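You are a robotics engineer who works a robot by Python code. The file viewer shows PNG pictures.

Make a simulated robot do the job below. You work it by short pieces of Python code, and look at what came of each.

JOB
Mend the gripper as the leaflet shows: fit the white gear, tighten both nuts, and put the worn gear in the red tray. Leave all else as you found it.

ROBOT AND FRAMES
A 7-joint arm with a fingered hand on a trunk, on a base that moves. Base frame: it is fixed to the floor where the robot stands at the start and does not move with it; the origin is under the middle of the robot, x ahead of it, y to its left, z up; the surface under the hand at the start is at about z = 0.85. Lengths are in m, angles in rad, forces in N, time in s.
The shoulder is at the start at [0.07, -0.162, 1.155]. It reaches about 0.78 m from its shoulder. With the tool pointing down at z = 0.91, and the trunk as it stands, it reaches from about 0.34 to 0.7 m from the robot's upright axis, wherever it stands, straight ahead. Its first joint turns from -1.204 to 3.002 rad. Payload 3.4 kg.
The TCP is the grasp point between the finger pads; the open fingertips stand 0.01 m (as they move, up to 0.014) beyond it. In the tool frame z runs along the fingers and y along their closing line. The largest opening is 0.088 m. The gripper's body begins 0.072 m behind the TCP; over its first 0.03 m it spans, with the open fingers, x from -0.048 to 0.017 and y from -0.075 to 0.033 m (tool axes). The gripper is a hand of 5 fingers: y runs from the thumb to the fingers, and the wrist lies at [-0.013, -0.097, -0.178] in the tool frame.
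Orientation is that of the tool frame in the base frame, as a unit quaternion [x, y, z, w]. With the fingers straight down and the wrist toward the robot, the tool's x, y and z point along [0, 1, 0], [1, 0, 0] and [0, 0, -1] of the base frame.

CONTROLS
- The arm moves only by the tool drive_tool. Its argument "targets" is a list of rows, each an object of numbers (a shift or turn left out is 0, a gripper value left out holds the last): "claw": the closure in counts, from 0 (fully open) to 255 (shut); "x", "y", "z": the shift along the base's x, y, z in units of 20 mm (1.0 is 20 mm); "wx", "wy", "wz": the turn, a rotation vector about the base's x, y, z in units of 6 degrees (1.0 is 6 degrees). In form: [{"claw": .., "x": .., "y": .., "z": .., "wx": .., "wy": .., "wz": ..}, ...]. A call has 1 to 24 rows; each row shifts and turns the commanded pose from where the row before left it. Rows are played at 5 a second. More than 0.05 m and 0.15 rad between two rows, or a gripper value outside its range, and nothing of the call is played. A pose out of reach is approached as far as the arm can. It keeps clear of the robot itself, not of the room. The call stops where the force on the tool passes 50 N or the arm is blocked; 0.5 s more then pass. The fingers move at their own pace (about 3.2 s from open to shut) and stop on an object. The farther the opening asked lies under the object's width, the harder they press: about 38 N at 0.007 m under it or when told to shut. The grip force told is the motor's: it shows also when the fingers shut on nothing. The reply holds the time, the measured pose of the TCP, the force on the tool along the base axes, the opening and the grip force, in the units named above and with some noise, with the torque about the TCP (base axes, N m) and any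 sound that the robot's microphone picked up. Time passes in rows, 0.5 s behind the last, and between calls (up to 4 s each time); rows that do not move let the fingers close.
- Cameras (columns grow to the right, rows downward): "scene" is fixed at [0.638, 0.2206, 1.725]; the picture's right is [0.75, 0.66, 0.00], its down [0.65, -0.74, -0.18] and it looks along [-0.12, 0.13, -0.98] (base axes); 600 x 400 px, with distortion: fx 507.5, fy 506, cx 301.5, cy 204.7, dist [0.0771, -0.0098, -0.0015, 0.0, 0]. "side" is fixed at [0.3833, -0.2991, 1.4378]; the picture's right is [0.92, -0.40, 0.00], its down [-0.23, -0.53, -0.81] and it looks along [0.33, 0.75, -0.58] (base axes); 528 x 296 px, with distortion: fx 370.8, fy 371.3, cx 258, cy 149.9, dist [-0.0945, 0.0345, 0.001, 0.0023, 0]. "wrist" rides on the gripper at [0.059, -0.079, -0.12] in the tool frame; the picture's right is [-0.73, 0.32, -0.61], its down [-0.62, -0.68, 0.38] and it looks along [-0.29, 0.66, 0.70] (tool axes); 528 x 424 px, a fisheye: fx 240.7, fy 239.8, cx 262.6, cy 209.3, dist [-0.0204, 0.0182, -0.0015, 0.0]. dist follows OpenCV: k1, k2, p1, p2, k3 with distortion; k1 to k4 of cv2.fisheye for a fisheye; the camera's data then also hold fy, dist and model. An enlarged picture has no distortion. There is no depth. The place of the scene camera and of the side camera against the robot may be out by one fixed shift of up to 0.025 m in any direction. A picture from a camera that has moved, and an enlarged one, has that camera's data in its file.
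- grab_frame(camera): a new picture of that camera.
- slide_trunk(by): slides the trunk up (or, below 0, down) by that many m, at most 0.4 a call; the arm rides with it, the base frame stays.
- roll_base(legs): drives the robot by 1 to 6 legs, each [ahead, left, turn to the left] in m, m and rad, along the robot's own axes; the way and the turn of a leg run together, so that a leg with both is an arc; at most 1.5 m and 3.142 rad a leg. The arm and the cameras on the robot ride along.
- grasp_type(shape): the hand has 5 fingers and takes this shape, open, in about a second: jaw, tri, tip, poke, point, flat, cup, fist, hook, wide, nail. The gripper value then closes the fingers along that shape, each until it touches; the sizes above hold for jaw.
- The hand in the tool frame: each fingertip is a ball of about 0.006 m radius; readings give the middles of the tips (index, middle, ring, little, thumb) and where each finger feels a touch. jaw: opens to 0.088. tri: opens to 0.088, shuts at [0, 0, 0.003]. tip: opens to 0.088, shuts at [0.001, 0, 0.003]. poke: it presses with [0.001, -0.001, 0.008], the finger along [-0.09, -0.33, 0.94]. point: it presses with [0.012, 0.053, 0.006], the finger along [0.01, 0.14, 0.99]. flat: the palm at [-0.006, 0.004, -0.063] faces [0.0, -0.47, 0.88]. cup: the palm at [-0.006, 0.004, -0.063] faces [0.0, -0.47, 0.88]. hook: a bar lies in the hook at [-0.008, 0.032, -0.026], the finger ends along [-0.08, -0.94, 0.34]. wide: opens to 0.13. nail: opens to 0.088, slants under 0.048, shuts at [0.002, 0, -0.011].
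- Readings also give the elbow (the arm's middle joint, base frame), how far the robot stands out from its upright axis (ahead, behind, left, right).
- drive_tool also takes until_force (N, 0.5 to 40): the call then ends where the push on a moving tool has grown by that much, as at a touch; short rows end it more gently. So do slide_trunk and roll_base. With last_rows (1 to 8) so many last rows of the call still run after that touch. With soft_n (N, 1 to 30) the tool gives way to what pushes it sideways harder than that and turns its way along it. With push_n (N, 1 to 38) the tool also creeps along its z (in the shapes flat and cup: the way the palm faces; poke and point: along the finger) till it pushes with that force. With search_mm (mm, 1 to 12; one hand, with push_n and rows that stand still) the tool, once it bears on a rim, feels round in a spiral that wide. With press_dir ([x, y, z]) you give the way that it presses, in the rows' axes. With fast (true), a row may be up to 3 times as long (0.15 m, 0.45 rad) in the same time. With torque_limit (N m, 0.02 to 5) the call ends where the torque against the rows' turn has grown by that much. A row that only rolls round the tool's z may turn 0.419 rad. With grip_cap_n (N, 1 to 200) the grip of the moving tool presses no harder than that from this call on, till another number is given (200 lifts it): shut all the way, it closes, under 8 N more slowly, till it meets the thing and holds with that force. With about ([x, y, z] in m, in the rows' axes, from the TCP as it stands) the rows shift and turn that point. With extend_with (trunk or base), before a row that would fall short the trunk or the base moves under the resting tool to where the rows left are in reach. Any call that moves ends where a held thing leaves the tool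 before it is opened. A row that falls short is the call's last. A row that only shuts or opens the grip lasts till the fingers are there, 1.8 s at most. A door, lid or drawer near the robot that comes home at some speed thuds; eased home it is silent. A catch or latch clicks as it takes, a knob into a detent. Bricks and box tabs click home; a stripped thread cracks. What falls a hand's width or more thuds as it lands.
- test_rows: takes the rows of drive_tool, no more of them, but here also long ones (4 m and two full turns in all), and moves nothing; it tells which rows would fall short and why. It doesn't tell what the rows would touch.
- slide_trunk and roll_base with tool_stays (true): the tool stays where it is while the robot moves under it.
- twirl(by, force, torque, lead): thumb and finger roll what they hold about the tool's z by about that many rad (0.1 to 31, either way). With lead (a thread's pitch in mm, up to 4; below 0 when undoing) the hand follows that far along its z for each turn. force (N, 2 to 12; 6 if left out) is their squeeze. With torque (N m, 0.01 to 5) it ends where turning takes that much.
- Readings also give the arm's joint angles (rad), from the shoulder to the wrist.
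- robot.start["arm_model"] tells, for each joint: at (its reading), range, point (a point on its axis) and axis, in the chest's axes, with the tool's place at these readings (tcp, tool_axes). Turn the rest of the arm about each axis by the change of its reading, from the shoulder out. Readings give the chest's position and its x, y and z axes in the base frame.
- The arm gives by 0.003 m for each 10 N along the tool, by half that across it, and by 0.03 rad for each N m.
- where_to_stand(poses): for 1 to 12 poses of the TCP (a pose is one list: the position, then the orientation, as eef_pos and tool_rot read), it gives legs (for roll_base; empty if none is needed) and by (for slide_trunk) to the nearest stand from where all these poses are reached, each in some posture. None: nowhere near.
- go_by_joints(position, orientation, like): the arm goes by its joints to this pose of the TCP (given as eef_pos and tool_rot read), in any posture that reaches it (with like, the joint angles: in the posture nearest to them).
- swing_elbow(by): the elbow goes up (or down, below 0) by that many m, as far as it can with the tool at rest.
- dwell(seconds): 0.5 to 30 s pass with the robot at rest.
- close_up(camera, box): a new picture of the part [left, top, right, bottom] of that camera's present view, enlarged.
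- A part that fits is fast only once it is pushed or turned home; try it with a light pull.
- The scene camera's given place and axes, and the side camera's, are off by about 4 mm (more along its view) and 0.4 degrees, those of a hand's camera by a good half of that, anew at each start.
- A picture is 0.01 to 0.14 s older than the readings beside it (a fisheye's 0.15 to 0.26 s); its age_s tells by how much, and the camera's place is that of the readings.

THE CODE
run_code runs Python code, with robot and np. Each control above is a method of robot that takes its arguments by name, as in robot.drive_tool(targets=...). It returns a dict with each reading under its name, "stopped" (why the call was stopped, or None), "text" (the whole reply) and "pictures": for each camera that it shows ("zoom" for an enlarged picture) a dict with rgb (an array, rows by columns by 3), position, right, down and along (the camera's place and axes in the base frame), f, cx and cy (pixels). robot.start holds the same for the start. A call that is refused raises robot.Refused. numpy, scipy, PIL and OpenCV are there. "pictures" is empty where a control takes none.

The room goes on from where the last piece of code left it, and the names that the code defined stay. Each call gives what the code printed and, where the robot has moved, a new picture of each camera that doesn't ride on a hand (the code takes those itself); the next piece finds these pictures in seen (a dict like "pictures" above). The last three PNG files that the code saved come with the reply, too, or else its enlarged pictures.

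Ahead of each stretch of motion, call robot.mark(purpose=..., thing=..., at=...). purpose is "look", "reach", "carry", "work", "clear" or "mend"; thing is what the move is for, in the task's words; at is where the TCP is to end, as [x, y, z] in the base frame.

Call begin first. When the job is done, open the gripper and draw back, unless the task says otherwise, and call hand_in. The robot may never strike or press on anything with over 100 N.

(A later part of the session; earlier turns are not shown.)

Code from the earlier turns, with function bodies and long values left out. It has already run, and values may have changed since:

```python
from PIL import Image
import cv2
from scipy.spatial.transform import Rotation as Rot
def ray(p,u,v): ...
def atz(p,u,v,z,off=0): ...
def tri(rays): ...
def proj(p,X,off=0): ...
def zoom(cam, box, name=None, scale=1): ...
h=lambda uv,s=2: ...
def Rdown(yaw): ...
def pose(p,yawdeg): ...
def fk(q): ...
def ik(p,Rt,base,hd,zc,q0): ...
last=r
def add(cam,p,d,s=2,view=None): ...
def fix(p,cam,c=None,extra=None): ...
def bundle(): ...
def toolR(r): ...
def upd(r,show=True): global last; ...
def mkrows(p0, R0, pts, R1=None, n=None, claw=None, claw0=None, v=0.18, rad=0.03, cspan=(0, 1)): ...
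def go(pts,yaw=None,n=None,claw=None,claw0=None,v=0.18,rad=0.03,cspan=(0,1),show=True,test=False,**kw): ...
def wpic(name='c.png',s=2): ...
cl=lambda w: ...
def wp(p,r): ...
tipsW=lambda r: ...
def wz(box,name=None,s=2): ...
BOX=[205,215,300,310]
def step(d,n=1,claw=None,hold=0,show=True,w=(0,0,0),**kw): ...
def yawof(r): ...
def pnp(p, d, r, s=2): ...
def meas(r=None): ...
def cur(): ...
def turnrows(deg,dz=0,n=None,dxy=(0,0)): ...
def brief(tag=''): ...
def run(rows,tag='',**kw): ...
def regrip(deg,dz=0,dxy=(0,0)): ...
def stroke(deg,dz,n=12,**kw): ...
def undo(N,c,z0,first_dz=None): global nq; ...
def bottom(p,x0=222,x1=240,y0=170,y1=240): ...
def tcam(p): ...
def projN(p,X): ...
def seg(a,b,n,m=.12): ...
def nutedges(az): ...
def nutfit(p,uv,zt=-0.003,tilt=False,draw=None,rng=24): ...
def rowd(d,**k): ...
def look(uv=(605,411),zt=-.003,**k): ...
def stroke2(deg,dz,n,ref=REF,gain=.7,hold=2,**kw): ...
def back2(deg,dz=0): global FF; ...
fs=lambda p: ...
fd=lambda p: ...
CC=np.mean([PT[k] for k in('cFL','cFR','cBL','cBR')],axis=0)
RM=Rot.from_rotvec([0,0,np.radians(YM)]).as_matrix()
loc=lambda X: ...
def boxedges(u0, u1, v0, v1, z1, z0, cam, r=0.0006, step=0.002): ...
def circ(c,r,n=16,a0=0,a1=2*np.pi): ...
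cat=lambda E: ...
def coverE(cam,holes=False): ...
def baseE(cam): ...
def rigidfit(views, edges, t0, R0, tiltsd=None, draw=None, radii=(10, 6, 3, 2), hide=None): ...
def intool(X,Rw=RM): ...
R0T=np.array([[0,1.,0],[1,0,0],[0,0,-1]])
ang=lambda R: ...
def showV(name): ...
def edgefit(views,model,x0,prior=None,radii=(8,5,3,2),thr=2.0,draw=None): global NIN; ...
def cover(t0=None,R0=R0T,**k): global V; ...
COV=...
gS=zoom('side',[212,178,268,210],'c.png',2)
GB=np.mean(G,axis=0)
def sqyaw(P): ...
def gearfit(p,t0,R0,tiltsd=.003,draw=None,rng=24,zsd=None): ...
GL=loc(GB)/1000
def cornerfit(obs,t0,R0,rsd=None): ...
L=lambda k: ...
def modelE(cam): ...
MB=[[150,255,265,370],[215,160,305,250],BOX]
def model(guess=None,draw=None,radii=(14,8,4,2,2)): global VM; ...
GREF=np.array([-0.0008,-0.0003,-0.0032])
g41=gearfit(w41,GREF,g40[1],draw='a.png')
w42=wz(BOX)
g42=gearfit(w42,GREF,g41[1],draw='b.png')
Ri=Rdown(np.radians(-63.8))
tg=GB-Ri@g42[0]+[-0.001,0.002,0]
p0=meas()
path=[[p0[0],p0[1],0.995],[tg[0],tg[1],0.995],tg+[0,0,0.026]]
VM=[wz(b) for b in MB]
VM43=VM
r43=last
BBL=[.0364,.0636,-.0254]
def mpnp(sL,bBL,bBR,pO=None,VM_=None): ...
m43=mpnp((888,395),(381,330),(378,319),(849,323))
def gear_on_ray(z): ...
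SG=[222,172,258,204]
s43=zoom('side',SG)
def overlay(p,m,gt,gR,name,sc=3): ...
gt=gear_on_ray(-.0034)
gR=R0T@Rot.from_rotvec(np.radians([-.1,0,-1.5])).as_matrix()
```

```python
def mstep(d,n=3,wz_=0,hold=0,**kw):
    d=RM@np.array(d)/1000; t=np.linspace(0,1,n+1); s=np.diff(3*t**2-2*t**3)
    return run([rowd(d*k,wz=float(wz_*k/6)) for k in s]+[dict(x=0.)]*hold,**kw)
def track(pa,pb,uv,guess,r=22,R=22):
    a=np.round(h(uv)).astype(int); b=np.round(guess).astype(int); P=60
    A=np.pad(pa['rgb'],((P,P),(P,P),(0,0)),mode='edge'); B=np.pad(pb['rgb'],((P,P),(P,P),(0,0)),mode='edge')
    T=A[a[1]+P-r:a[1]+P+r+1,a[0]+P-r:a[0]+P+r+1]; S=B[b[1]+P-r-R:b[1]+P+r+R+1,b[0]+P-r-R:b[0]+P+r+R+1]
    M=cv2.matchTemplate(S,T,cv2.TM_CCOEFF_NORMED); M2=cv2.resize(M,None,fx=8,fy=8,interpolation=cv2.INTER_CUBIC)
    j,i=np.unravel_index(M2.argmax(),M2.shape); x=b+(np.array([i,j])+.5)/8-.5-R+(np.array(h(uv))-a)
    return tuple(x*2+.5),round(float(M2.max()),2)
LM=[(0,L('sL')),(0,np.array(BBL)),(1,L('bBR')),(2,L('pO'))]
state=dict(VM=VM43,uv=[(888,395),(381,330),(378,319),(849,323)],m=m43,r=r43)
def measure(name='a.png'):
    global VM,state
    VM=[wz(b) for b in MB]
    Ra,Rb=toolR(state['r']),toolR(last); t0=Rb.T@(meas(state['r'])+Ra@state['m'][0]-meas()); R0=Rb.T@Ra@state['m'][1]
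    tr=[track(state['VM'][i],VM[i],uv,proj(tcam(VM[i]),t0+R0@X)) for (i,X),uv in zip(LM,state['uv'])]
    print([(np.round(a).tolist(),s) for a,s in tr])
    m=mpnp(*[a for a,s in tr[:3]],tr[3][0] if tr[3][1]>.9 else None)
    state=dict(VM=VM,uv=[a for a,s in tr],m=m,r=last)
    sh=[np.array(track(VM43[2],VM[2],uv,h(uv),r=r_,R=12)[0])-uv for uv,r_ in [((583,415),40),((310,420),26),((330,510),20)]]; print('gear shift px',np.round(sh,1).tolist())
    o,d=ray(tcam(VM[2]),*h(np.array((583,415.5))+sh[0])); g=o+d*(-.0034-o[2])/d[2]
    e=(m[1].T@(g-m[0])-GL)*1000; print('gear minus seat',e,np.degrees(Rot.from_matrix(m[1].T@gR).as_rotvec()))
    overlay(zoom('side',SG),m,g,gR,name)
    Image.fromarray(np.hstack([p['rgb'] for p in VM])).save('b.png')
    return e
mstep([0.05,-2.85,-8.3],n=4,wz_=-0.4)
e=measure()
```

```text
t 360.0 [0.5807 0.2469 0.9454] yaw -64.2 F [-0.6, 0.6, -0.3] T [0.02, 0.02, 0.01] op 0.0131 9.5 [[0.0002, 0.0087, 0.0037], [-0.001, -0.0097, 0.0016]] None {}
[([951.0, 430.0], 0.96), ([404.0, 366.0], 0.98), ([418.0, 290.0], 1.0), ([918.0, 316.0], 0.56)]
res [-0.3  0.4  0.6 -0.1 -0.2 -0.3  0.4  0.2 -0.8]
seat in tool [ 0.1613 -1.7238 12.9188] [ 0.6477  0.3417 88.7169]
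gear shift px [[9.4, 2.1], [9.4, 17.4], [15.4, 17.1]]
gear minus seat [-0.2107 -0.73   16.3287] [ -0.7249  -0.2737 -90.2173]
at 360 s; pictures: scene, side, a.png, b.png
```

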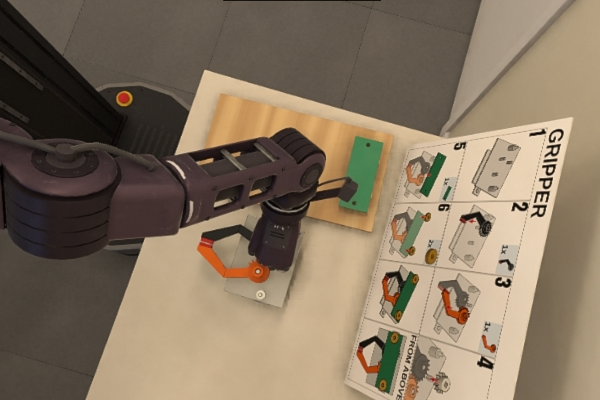

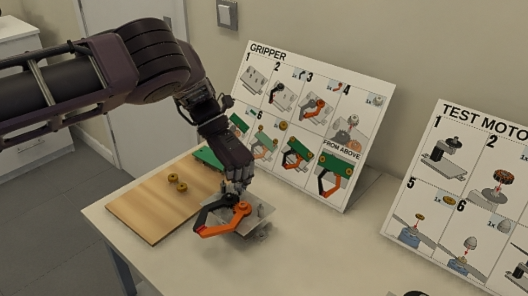

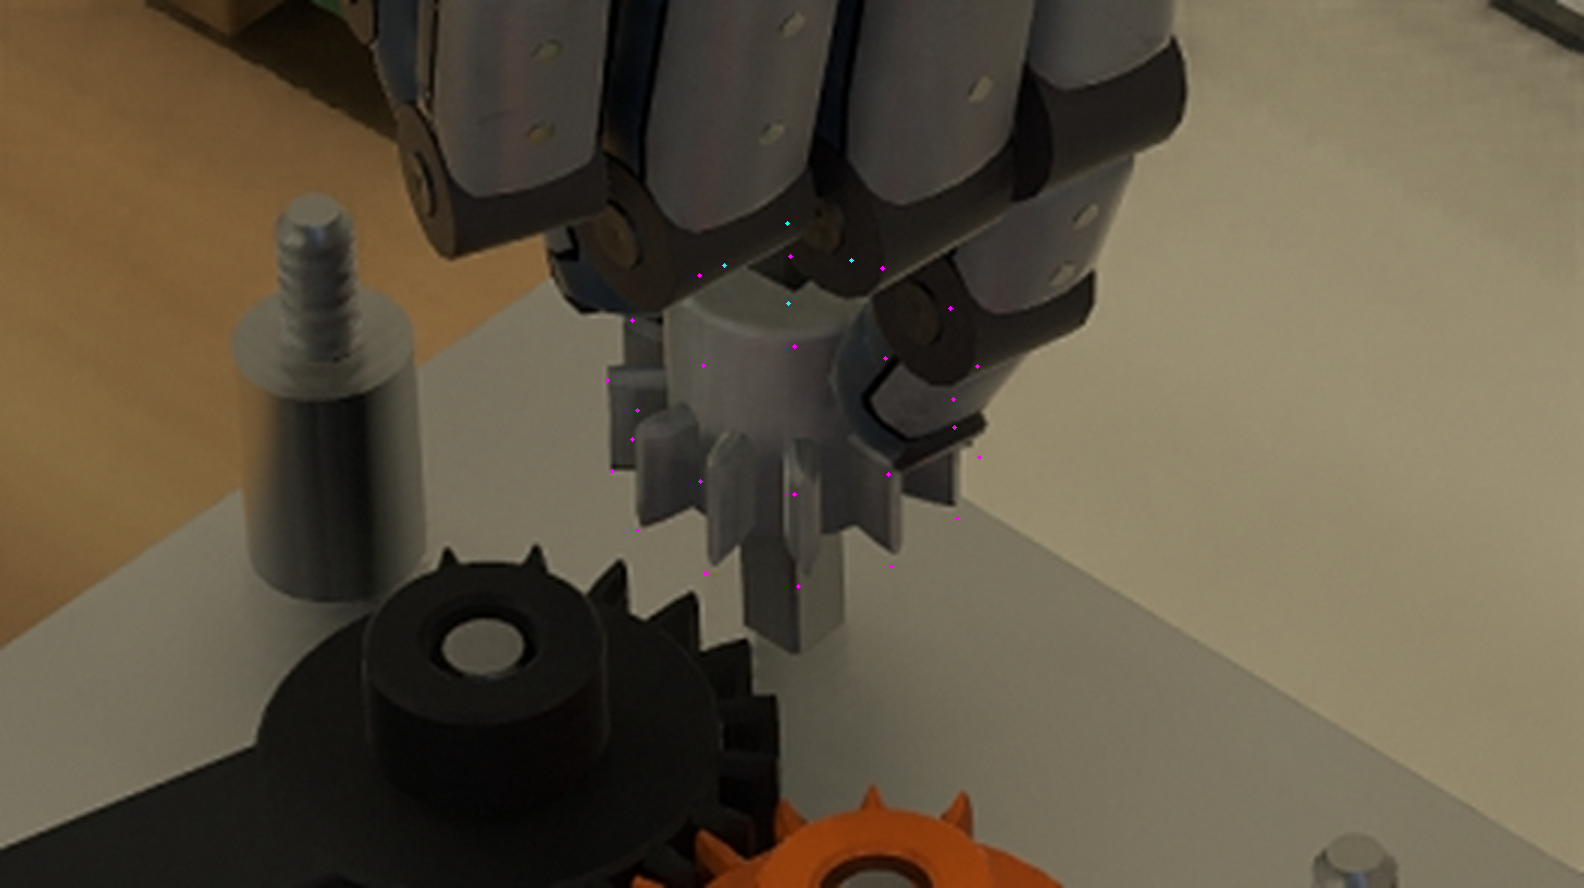

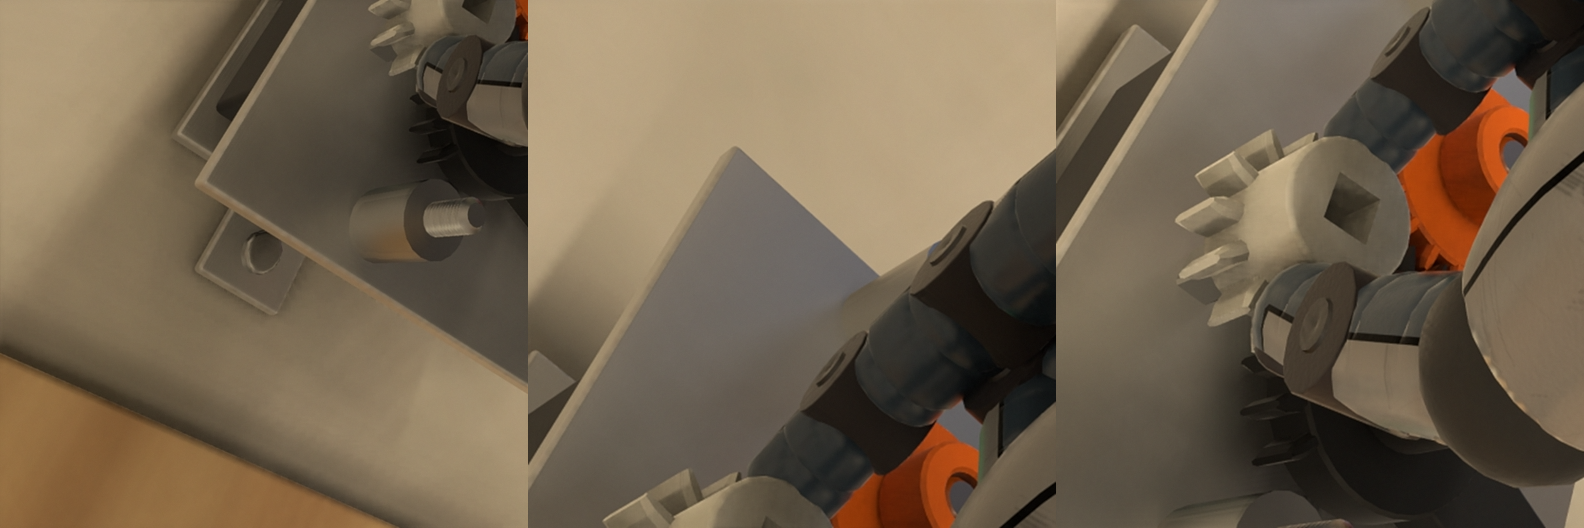

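```python
print(last['fingertips'],last['joint angles'],last['tool_rot'])
Image.fromarray(VM[2]['rgb']).resize((1056,1056),Image.BICUBIC).save('a.png')
s44=zoom('side',SG,'b.png',3)
```

```text
[[0.0005, 0.0127, 0.0038], [-0.0068, -0.0017, -0.0496], [-0.0219, -0.0044, -0.0557], [-0.0303, -0.0053, -0.0587], [-0.0023, -0.0141, 0.0021]] [1.655, 0.161, -2.368, 1.157, -1.569, 1.417, -0.632] [0.975, 0.223, -0.001, 0.005]
at 360 s; pictures: a.png, b.png
```

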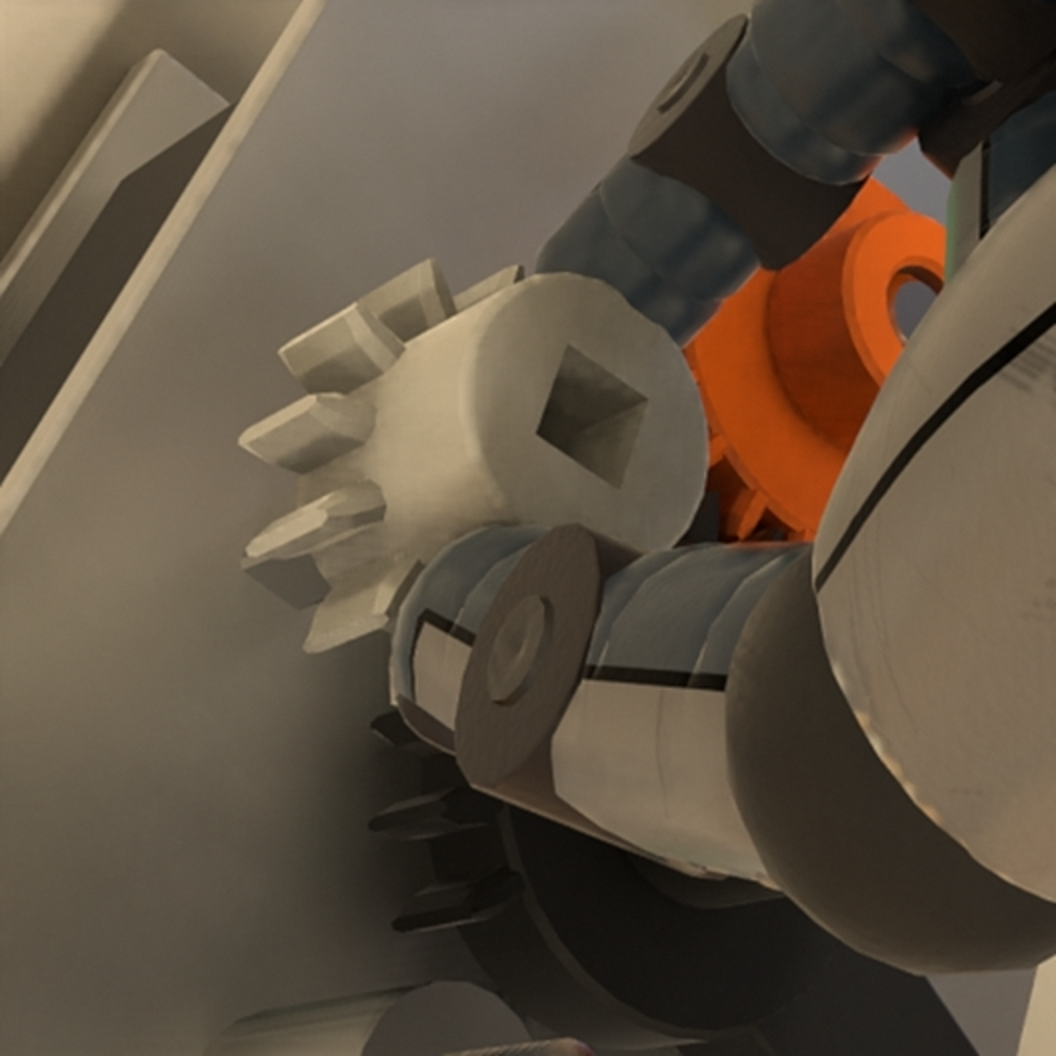

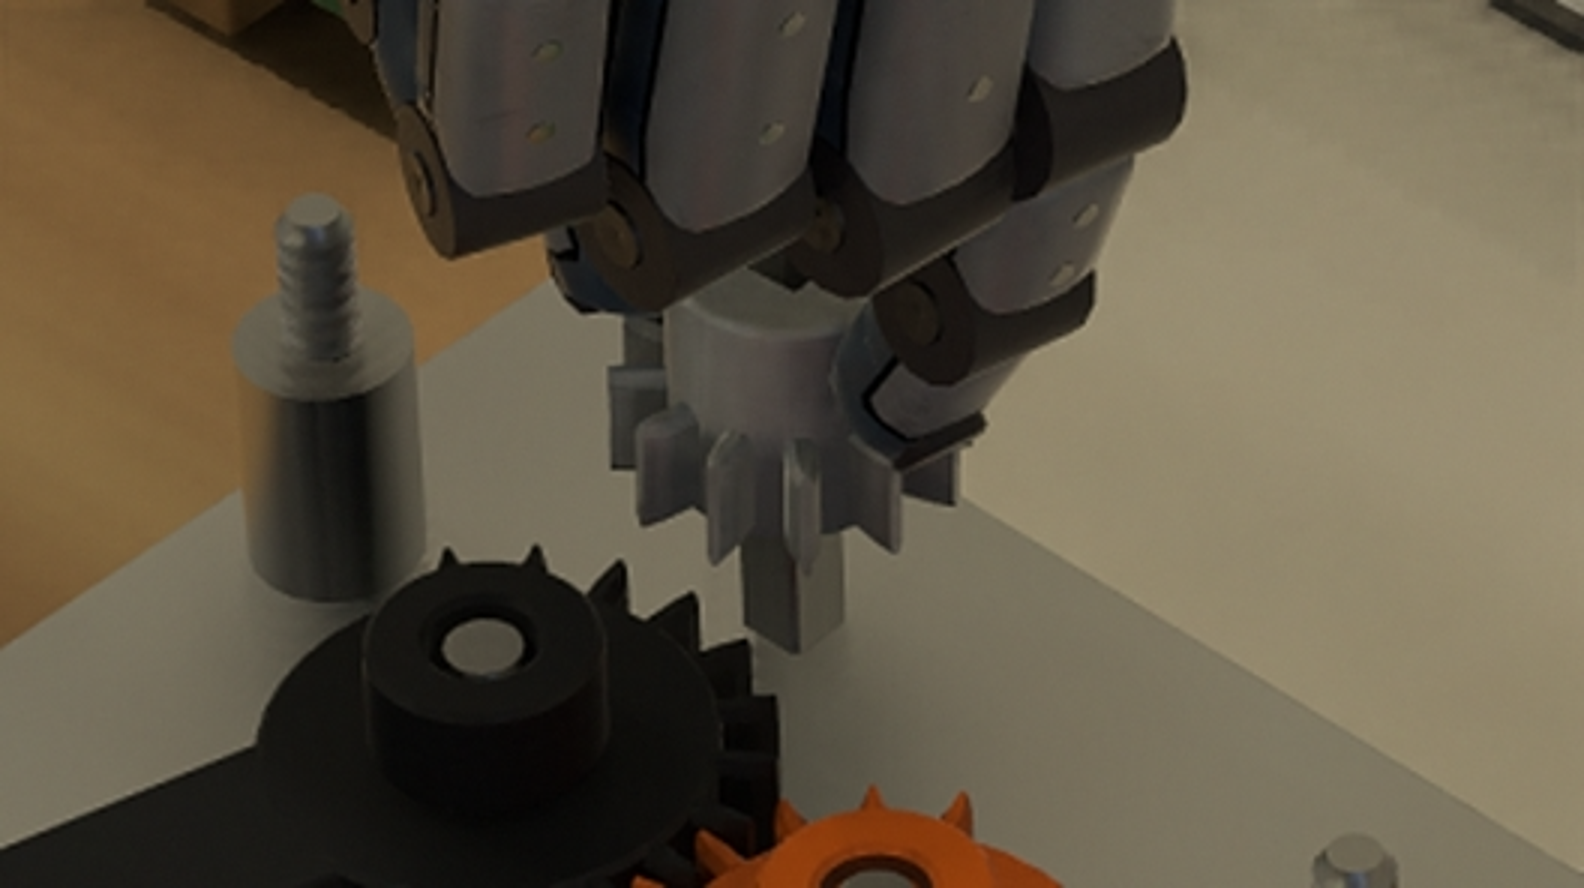

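```python
SQ=[np.array([a*.00335,b*.00335,0]) for a,b in [(1,1),(1,-1),(-1,1),(-1,-1)]]
TB=[np.array([.0139*np.cos(np.radians(15+30*k)),.0139*np.sin(np.radians(15+30*k)),-.02]) for k in range(12)]
def mcam(p,m):
    q=tcam(p); q['position']=m[1].T@(q['position']-m[0])
    for k in('right','down','along'): q[k]=m[1].T@q[k]
    return q
def scam(p,cam='side'):
    q=fix(p,cam); q['position']=RM.T@(q['position']-CC)
    for k in('right','down','along'): q[k]=RM.T@q[k]
    return q
def gear6(pw,m,ps,wsq,wt,ssq,st,e0):
    t0=GL+np.array(e0)/1000; obs=[]
    for q,P,U,s in ((mcam(pw,m),SQ,wsq,2),(mcam(pw,m),TB,wt,2),(scam(ps),SQ,ssq,3),(scam(ps),TB,st,3)):
        for uv in U:
            u=np.array(h(uv,s)); X=min(P,key=lambda X:np.linalg.norm(proj(q,t0+X)-u)); obs.append((q,X,u*2+.5))
    t,Rm=cornerfit(obs,t0,np.eye(3))
    print('top',(t-GL)*1000,'bottom',(t+Rm@[0,0,-.02]-GL+[0,0,.02])*1000,'rot',np.degrees(Rot.from_matrix(Rm).as_rotvec()))
gear6(VM43[2],m43,s43,[(565,342),(641,404),(605,489),(525,427)],[(277,335),(230,420),(232,529),(283,633)],[(753,176)],[(578,346),(605,405),(671,446),(762,458),(856,438),(920,391)],[0,3,27])
gear6(VM[2],state['m'],s44,[(568,343),(649,399),(618,489),(536,433)],[(277,351),(238,441),(245,551),(305,648)],[(796,290)],[(611,466),(642,523),(714,562),(805,574),(897,551),(957,502)],[0,-.5,17])
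```

```text
res [-0.9 -0.8 -0.  -0.9  0.5  0.5  0.2  0.3 -0.2 -1.5  0.1 -0.5 -0.3  0.7
 -0.1 -0.1 -0.6 -0.2 -1.9  0.4 -1.7  0.5 -0.3  0.6  0.7  0.4 -0.2 -0.1
 -0.2 -0.7]
top [-0.264   2.8812 26.7935] bottom [-0.1222  3.0725 26.7949] rot [ 0.5416 -0.4145  1.7746]
res [-0.4 -0.6 -0.1 -0.7  0.8  0.1 -0.5 -0.   0.3 -1.5 -0.6 -0.7  0.4  0.4
 -0.4  1.4 -0.8  0.  -1.1  0.2 -0.8  0.5 -0.4  0.7  0.7 -0.2 -0.1 -0.2
 -0.2 -0.2]
top [ 0.2025 -0.383  17.1137] bottom [-0.2184 -0.2318 17.1187] rot [0.4805 1.1883 4.5225]
at 360 s; pictures: none, as the robot has not moved
```

```python
print(robot.test_rows(targets=[dict(wz=-3.7/6),dict(z=-.9)])['text'])
mstep([0.1,0.2,0.3],n=3,wz_=-3.7,hold=1)
print(last['fingertips'],last['joint angles'],last['tool_rot'])
e=measure('d1.png')
Image.fromarray(VM[2]['rgb']).resize((1056,1056),Image.BICUBIC).save('a.png')
s45=zoom('side',SG,'c.png',3)
```

```text
every row is in reach
fingertips at the last pose, as now bent (base frame): [[0.586, 0.236, 0.923], [0.573, 0.246, 0.976], [0.559, 0.243, 0.982], [0.55, 0.24, 0.986], [0.575, 0.26, 0.925]]
 t 361.0 [0.5814 0.2477 0.9445] yaw -68.2 F [0.2, 0.2, 0.0] T [-0.01, 0.01, 0.0] op 0.0132 9.2 [[0.0009, 0.0082, 0.0041], [-0.0001, -0.0102, 0.0017]] None {}
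[[0.0005, 0.0127, 0.0038], [-0.0068, -0.0017, -0.0496], [-0.0219, -0.0044, -0.0557], [-0.0303, -0.0053, -0.0587], [-0.0003, -0.0141, 0.001]] [1.667, 0.131, -2.416, 1.117, -1.484, 1.405, -0.611] [0.982, 0.189, 0.0, 0.002]
[([972.0, 423.0], 0.97), ([428.0, 380.0], 0.96), ([381.0, 260.0], 0.99), ([920.0, 302.0], 0.82)]
res [-0.7 -0.1  1.6  1.  -0.8 -0.8 -0.2 -0.1 -3.7]
seat in tool [-0.5607 -0.5326 13.9996] [ 0.187   0.077  91.9741]
gear shift px [[2.9, -4.6], [3.1, 1.9], [4.9, 1.9]]
gear minus seat [ 1.0578  0.2002 17.3977] [ -0.2645   0.0009 -93.4741]
at 361 s; pictures: scene, side, b.png, a.png, c.png
```

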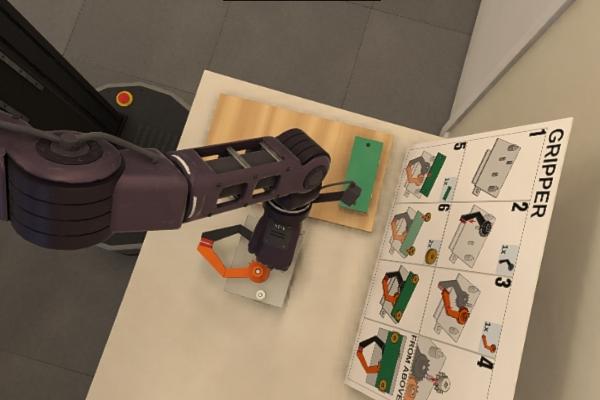

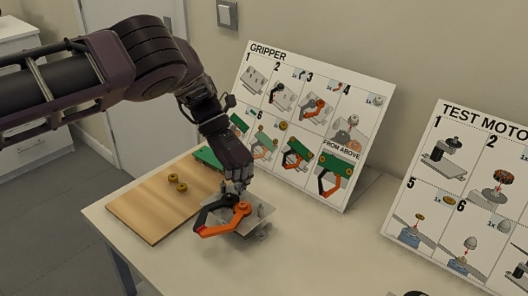

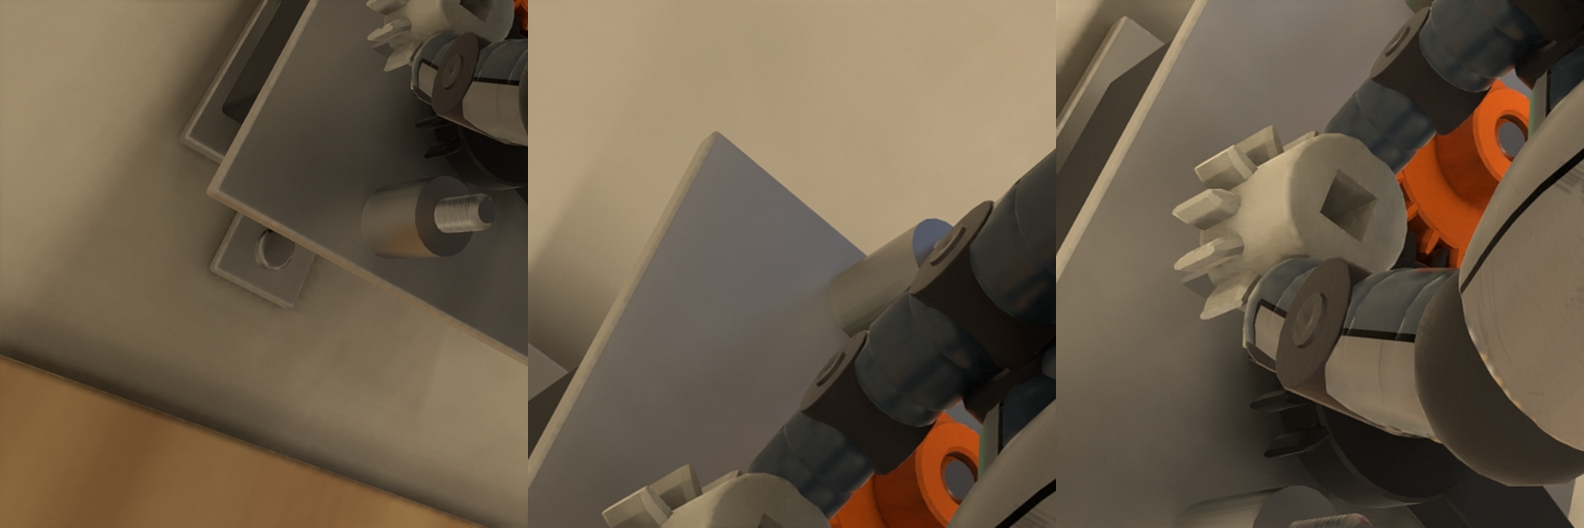

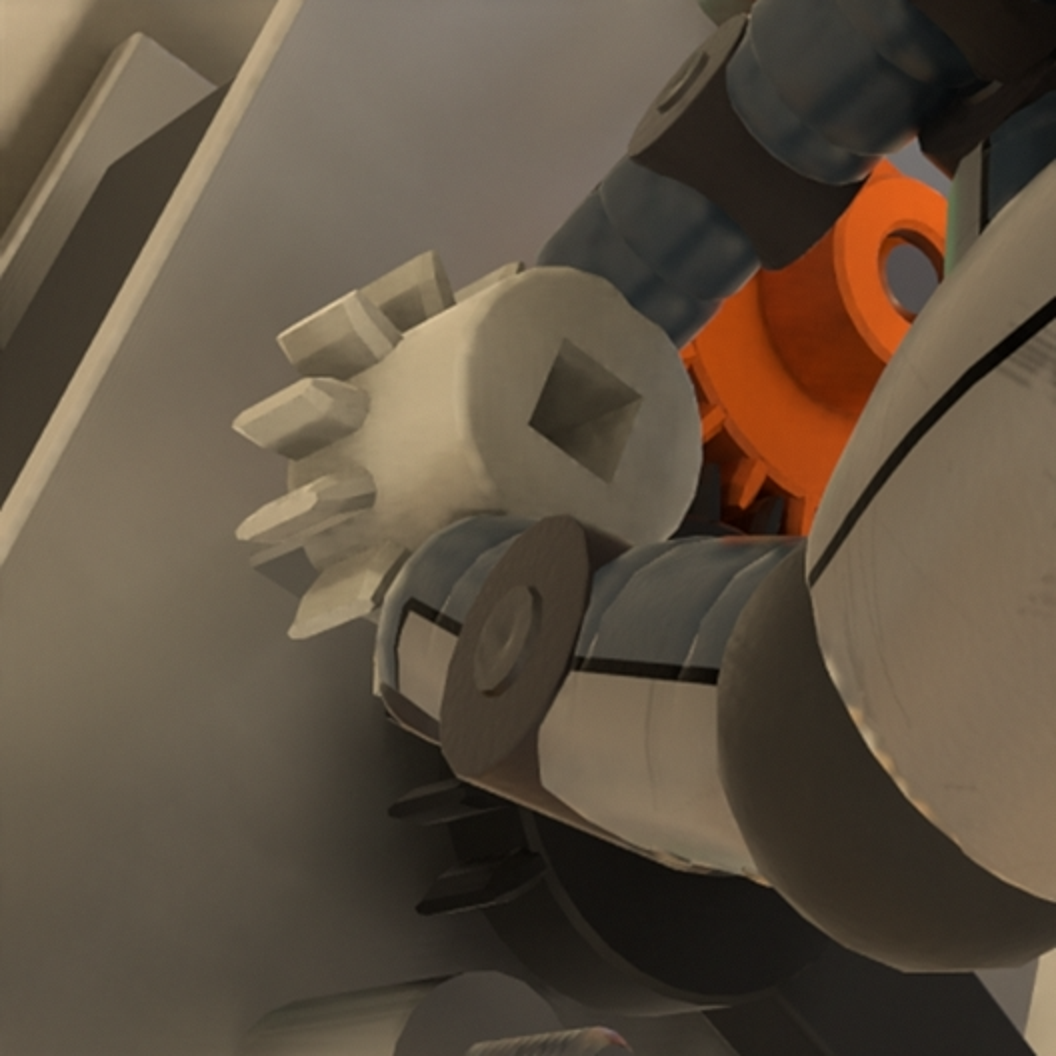

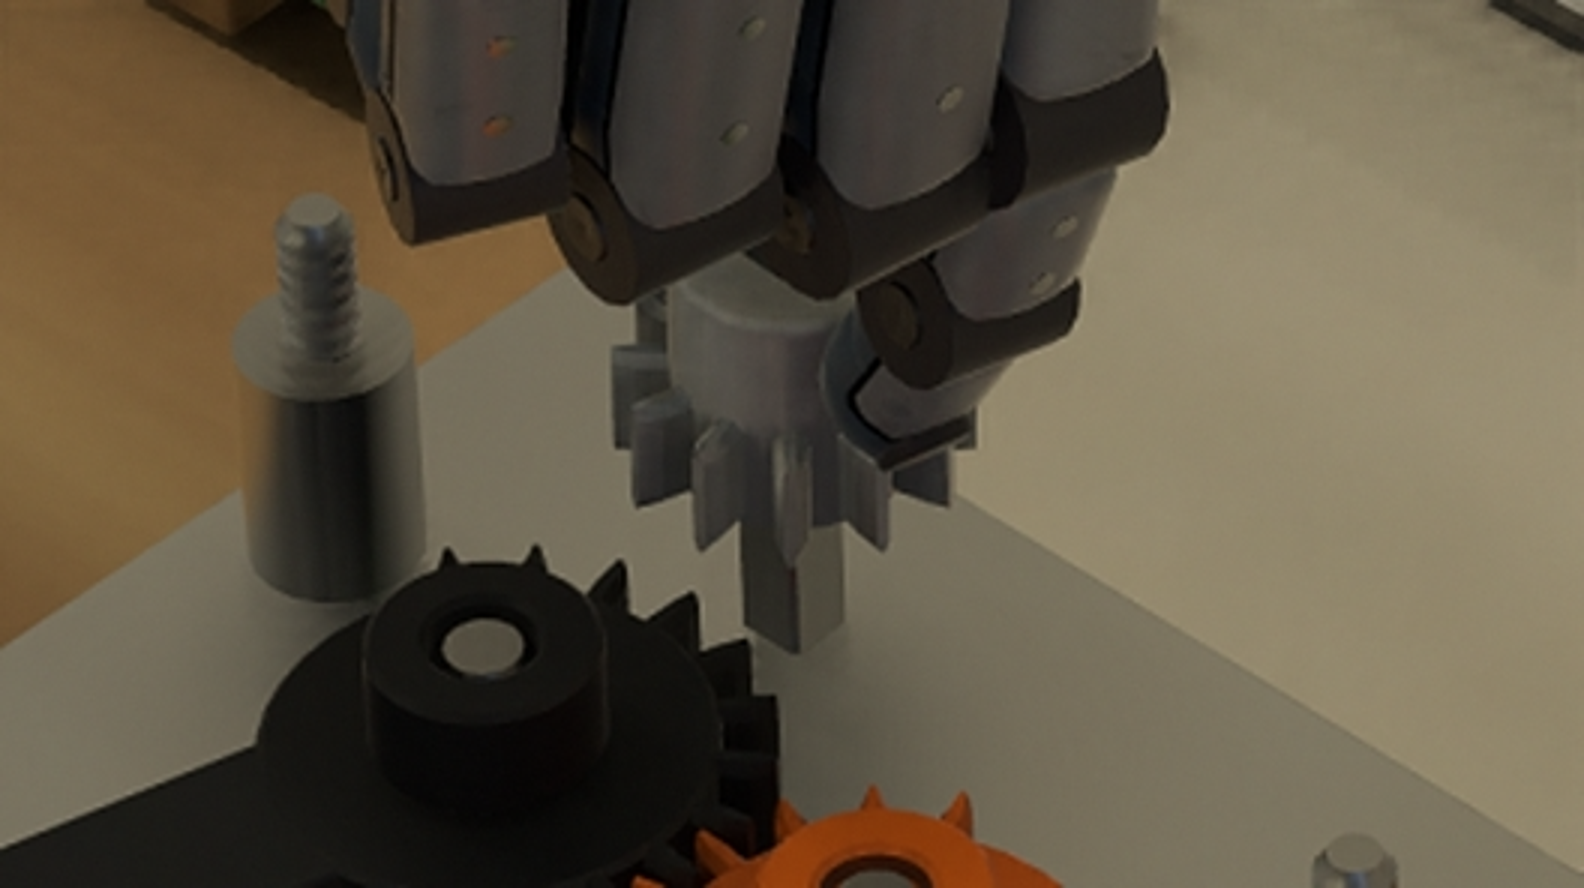

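```python
def gear6(pw,m,ps,wsq,wt,ssq,st,e0):
    t0=GL+np.array(e0)/1000; obs=[]
    for q,P,U,s in ((mcam(pw,m),SQ,wsq,2),(mcam(pw,m),TB,wt,2),(scam(ps),SQ,ssq,3),(scam(ps),TB,st,3)):
        for uv in U:
            u=np.array(h(uv,s)); X=min(P,key=lambda X:np.linalg.norm(proj(q,t0+X)-u)); obs.append((q,X,u*2+.5))
    t,Rm=cornerfit(obs,t0,np.eye(3)); b=(t+Rm@[0,0,-.02]-GL+[0,0,.02])*1000; a=np.degrees(Rot.from_matrix(Rm).as_rotvec())
    print('top',(t-GL)*1000,'bottom',b,'rot',a); return b,a
b,a=gear6(VM[2],state['m'],s45,[(565,337),(642,397),(610,485),(529,423)],[(276,335),(232,425),(235,535),(289,636)],[],[(616,447),(636,506),(700,549),(791,564),(884,550),(948,505)],[.8,.2,17.4])
assert np.abs(b[:2]).max()<1.5
robot.mark(purpose='work',thing='white gear',at=list(map(float,meas()+[0,0,-.0175])))
d=RM@np.array([-b[0],-b[1],0])/1000
run([rowd(d*.7+[0,0,-.0003],wz=1.0/6),rowd(d*.3+[0,0,-.0007])]+[rowd([0,0,-.001])]*4+[dict(x=0.)]*2,until_force=3.0)
e=measure('a.png')
```

```text
res [-0.5 -0.   0.2 -0.  -0.  -0.1 -0.2  0.6 -0.   0.5 -0.1 -0.8  0.4 -0.3
  0.1 -0.2 -1.6 -1.  -0.8 -0.1 -0.   0.6  0.3  1.   0.1 -0.2  1.2 -0.6]
top [ 0.8575 -0.0694 17.0939] bottom [ 0.8691  0.4224 17.1   ] rot [ 1.4093 -0.0159 -1.3922]
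 t 362.7 [0.5813 0.2474 0.9403] yaw -67.0 F [-0.39, -0.13, 0.26] T [0.01, 0.01, 0.02] op 0.0132 8.9 [[0.0008, 0.008, 0.0038], [0.0, -0.0093, 0.0018]] None {}
[([999.0, 426.0], 0.98), ([435.0, 379.0], 0.99), ([414.0, 228.0], 1.0), ([950.0, 267.0], 0.77)]
res [-0.6 -0.1  0.6  0.5  0.  -0.3  0.6 -0.1 -0.8]
seat in tool [ 0.4341 -1.6243  7.821 ] [ 0.302   0.0568 91.5335]
gear shift px [[2.6, -4.6], [3.1, 2.9], [5.1, 2.9]]
gear minus seat [ 0.0582 -0.8521 11.2243] [ -0.3804   0.0192 -93.0336]
at 363 s; pictures: scene, side, a.png, b.png
```

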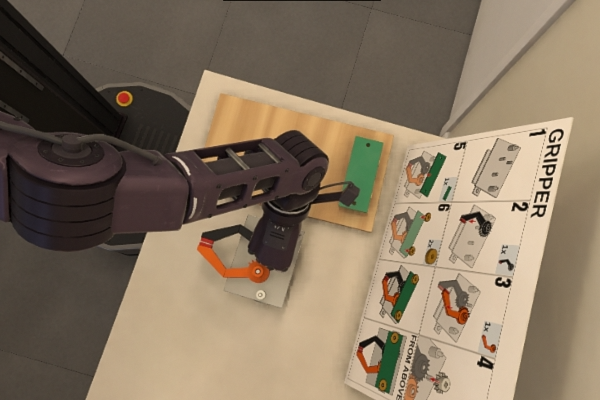

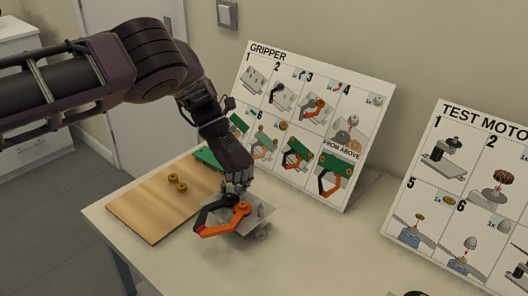

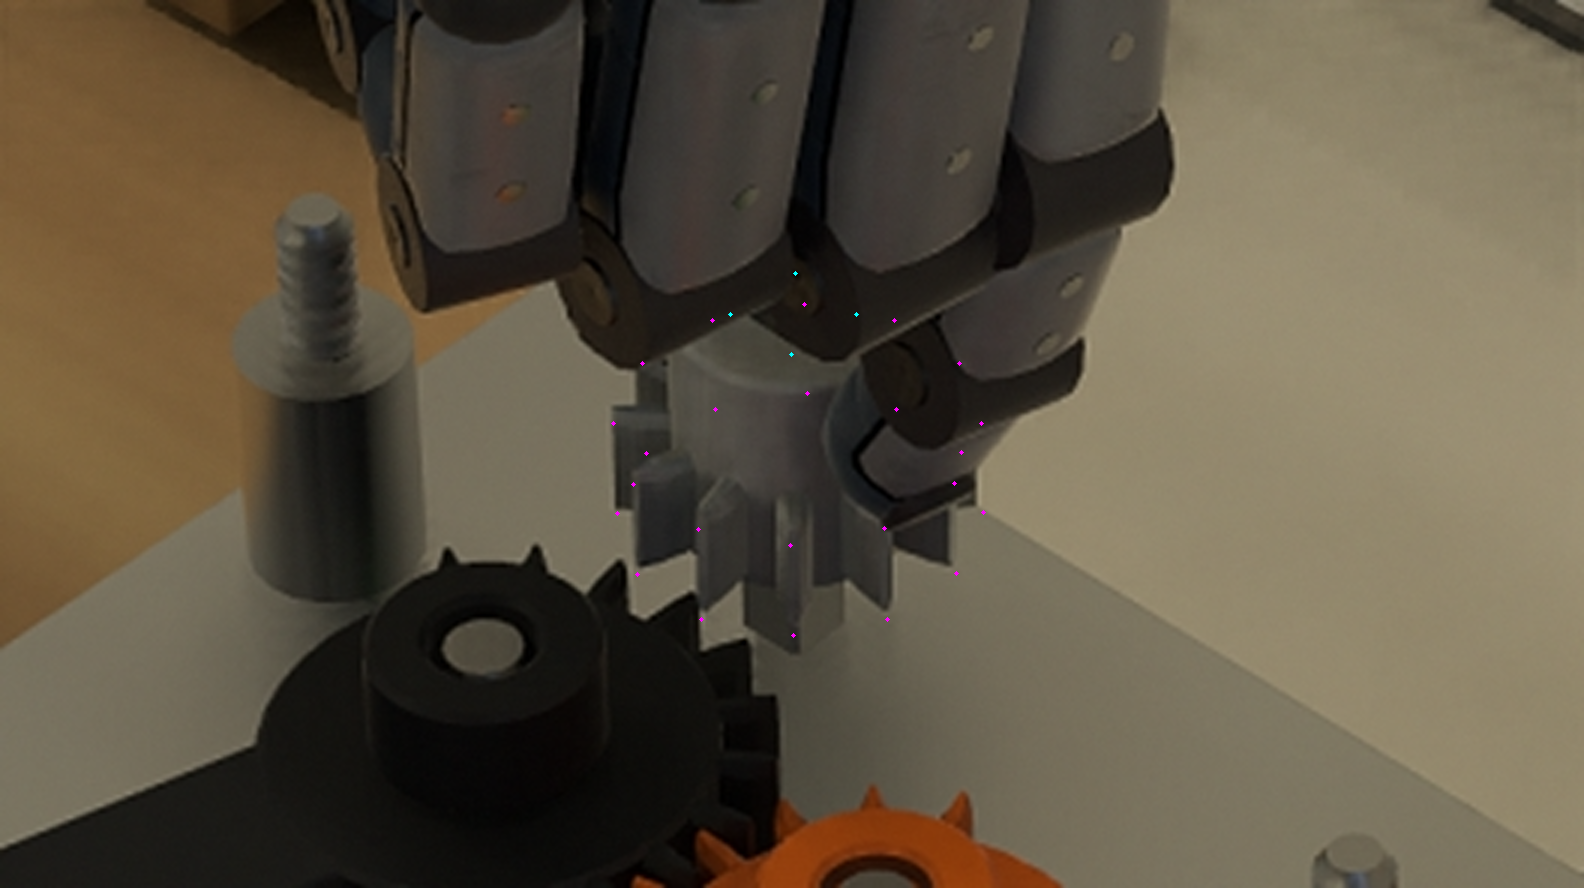

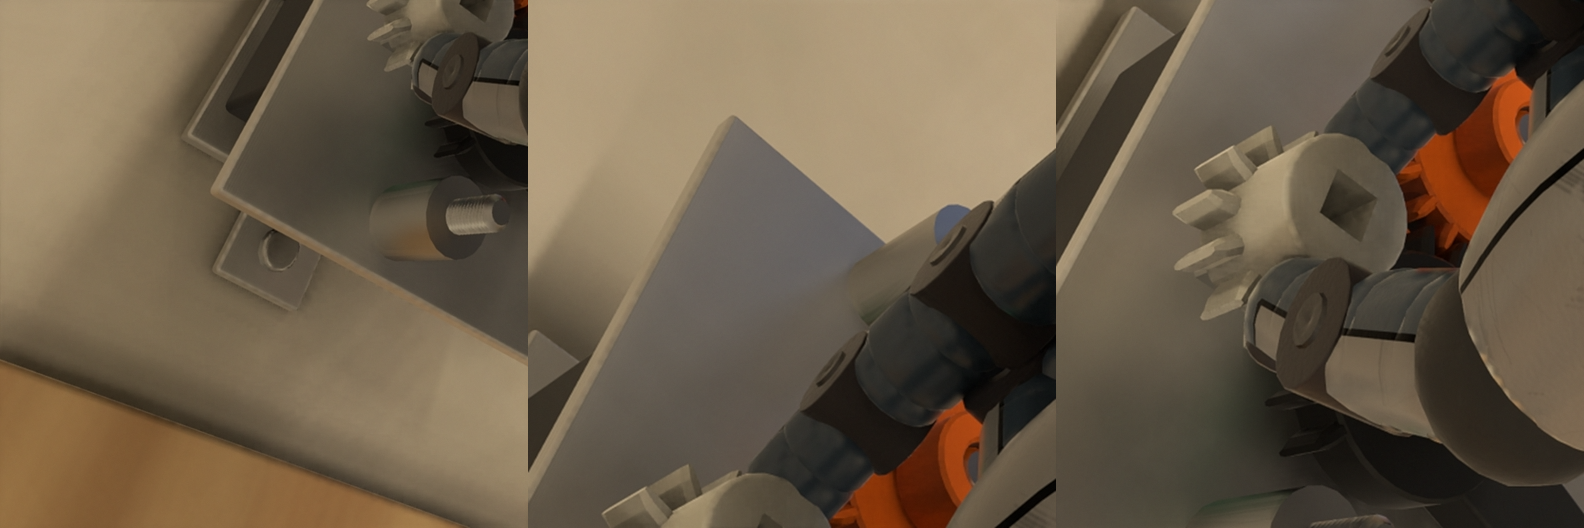

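```python
d=RM@np.array([-.2,.3,0])/1000
run([rowd(d+[0,0,-.001],wz=.8/6)]+[rowd([0,0,-.0012])]*11+[dict(x=0.)]*2,until_force=4.0)
MB[0]=[160,255,275,370]
VM=[wz(b) for b in MB]
Image.fromarray(VM[2]['rgb']).resize((1056,1056),Image.BICUBIC).save('a.png')
s46=zoom('side',SG); overlay(s46,(np.zeros(3),np.eye(3)),GL,np.eye(3),'b.png')
```

```text
t 365.9 [0.5799 0.2471 0.9281] yaw -66.3 F [-0.23, 0.66, 2.96] T [-0.01, -0.01, 0.0] op 0.0132 9.2 [[0.0, 0.0087, 0.004], [-0.0002, -0.0104, 0.0024]] stopped in row 14: the force on the tool changed by as much as was asked; the commanded pose now lies on the row's line, as far along as the tool got {}
at 366 s; pictures: scene, side, a.png, b.png
```

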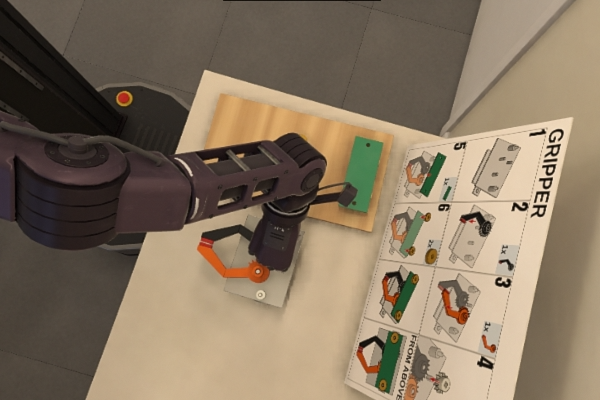

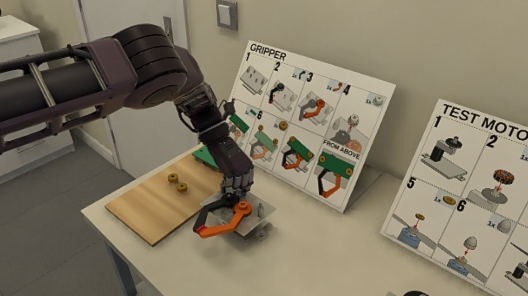

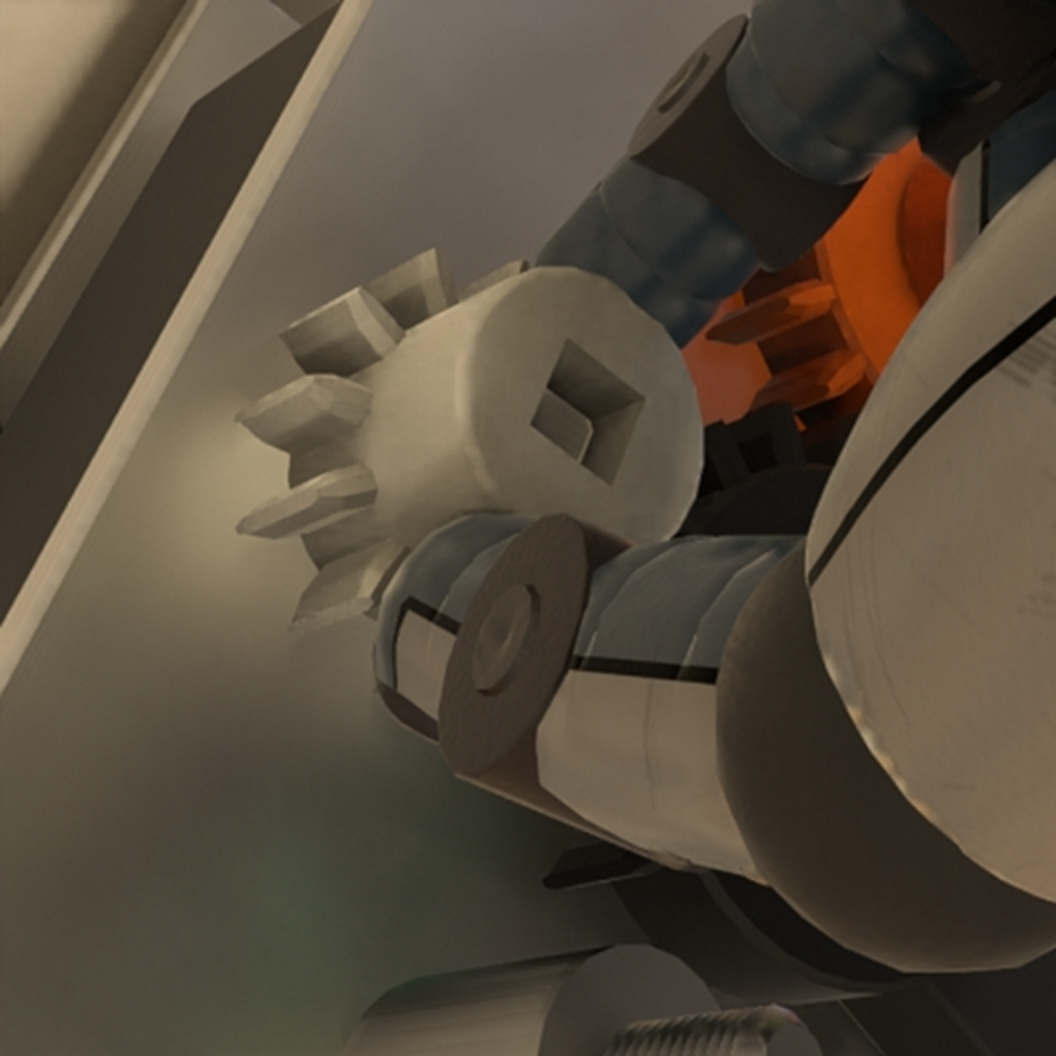

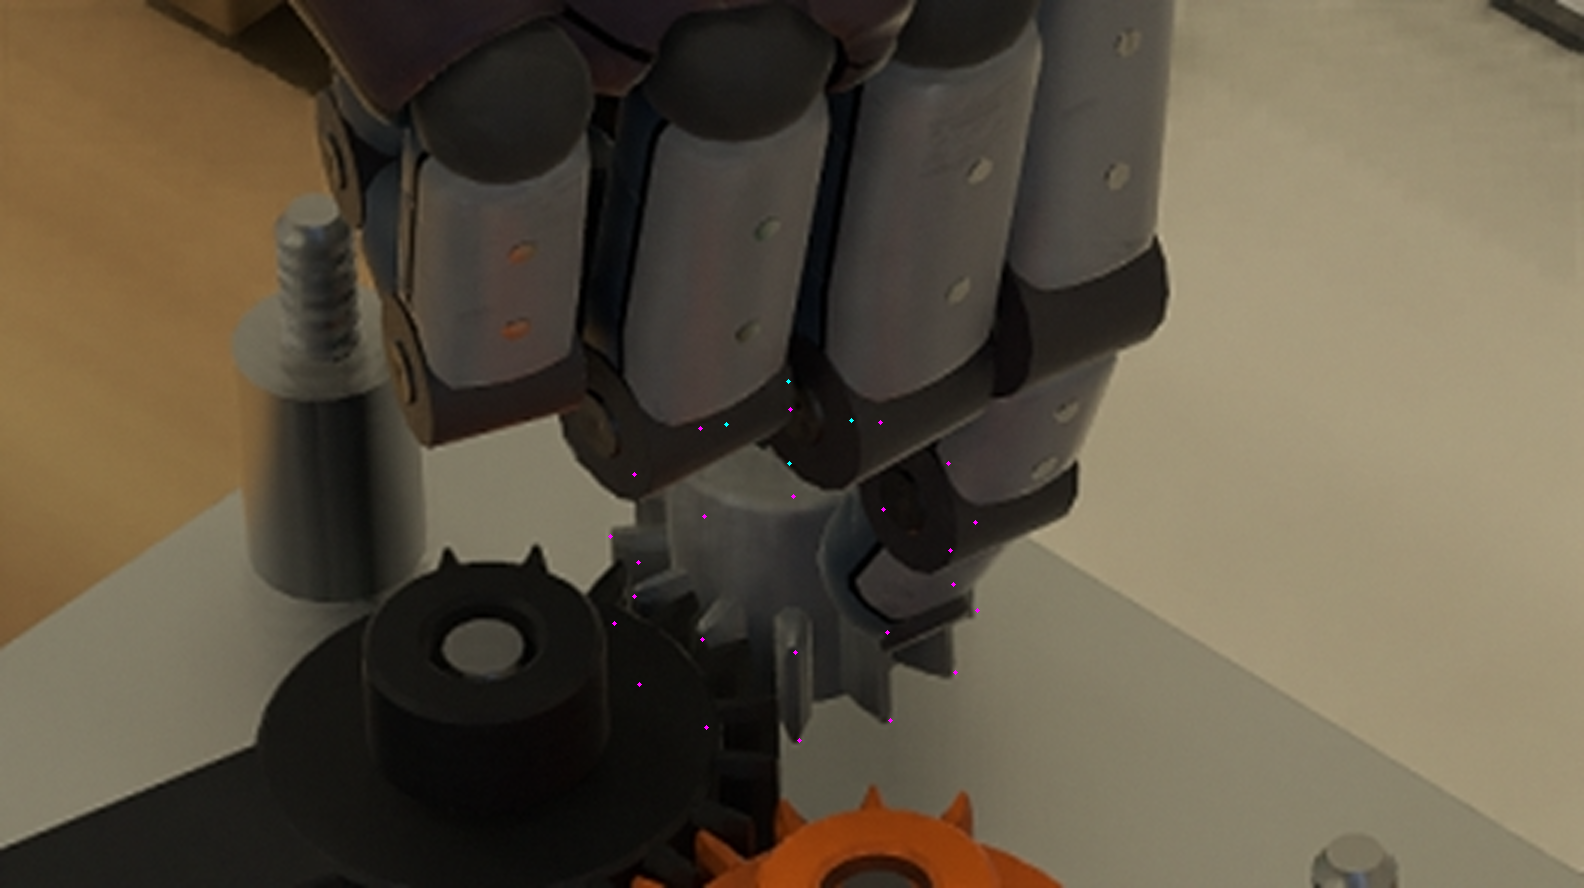

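```python
robot.mark(purpose='clear',thing='white gear',at=[0.580,0.247,0.98])
run([dict(claw=cl(0.028),z=0.001/.02)])
p0=meas(); CREF=np.array([0.0006,-0.0003,-0.0036]); Rr=Rdown(np.radians(26.9)); tg=COV-Rr@CREF
robot.mark(purpose='reach',thing='green cover',at=list(map(float,tg)))
def rows_up_over(p0,R0,up,pts,R1,n,**k):
    # straight up first, the turn only once the tips are clear
    rows=mkrows(p0,R0,pts,None,n=n,**k); z=np.cumsum([r['z'] for r in rows])*.02
    i0=int(np.argmax(z>up))+1; m=n-i0; rv=np.degrees(Rot.from_matrix(R1@R0.T).as_rotvec())/6
    t=np.linspace(0,1,m+1); s=np.diff(3*t**2-2*t**3)*.6+.4/m
    for r,f in zip(rows[i0:],s): r['wx'],r['wy'],r['wz']=map(float,rv*f)
    return rows
run(rows_up_over(p0,toolR(last),0.015,[[p0[0],p0[1],0.995],[tg[0],tg[1],0.985],tg+[0,0,0.04]],Rr,n=18,rad=.04))
upd(robot.grasp_type(shape='tri'),False)
V=[wz([105,180,205,300]),wz([190,240,290,370])]
c47=rigidfit(V,coverE,*intool(COV,Rot.from_rotvec([0,0,np.radians(26.9)]).as_matrix()),tiltsd=.003,draw='a.png',radii=(16,10,6,3,2)); print(c47[0],ang(c47[1]),c47[2],NIN)
g47=zoom('scene',[255,232,315,272],'b.png',2)
g47s=zoom('side',[212,178,268,210],'c.png',2)
```

```text
t 366.6 [0.5798 0.2467 0.9284] yaw -66.3 F [-0.7, -0.4, 0.7] T [0.02, 0.05, -0.01] op 0.0179 0.2 [] None {}
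 t 370.7 [0.5881 0.4351 0.9153] yaw 26.6 F [-0.2, -0.2, 0.8] T [0.02, 0.02, -0.03] op 0.0267 0.1 [] None {}
[ 0.001  -0.0015  0.0371] [-0.0136  0.5666  0.0619] 0.97 145
at 372 s; pictures: scene, side, a.png, b.png, c.png
```

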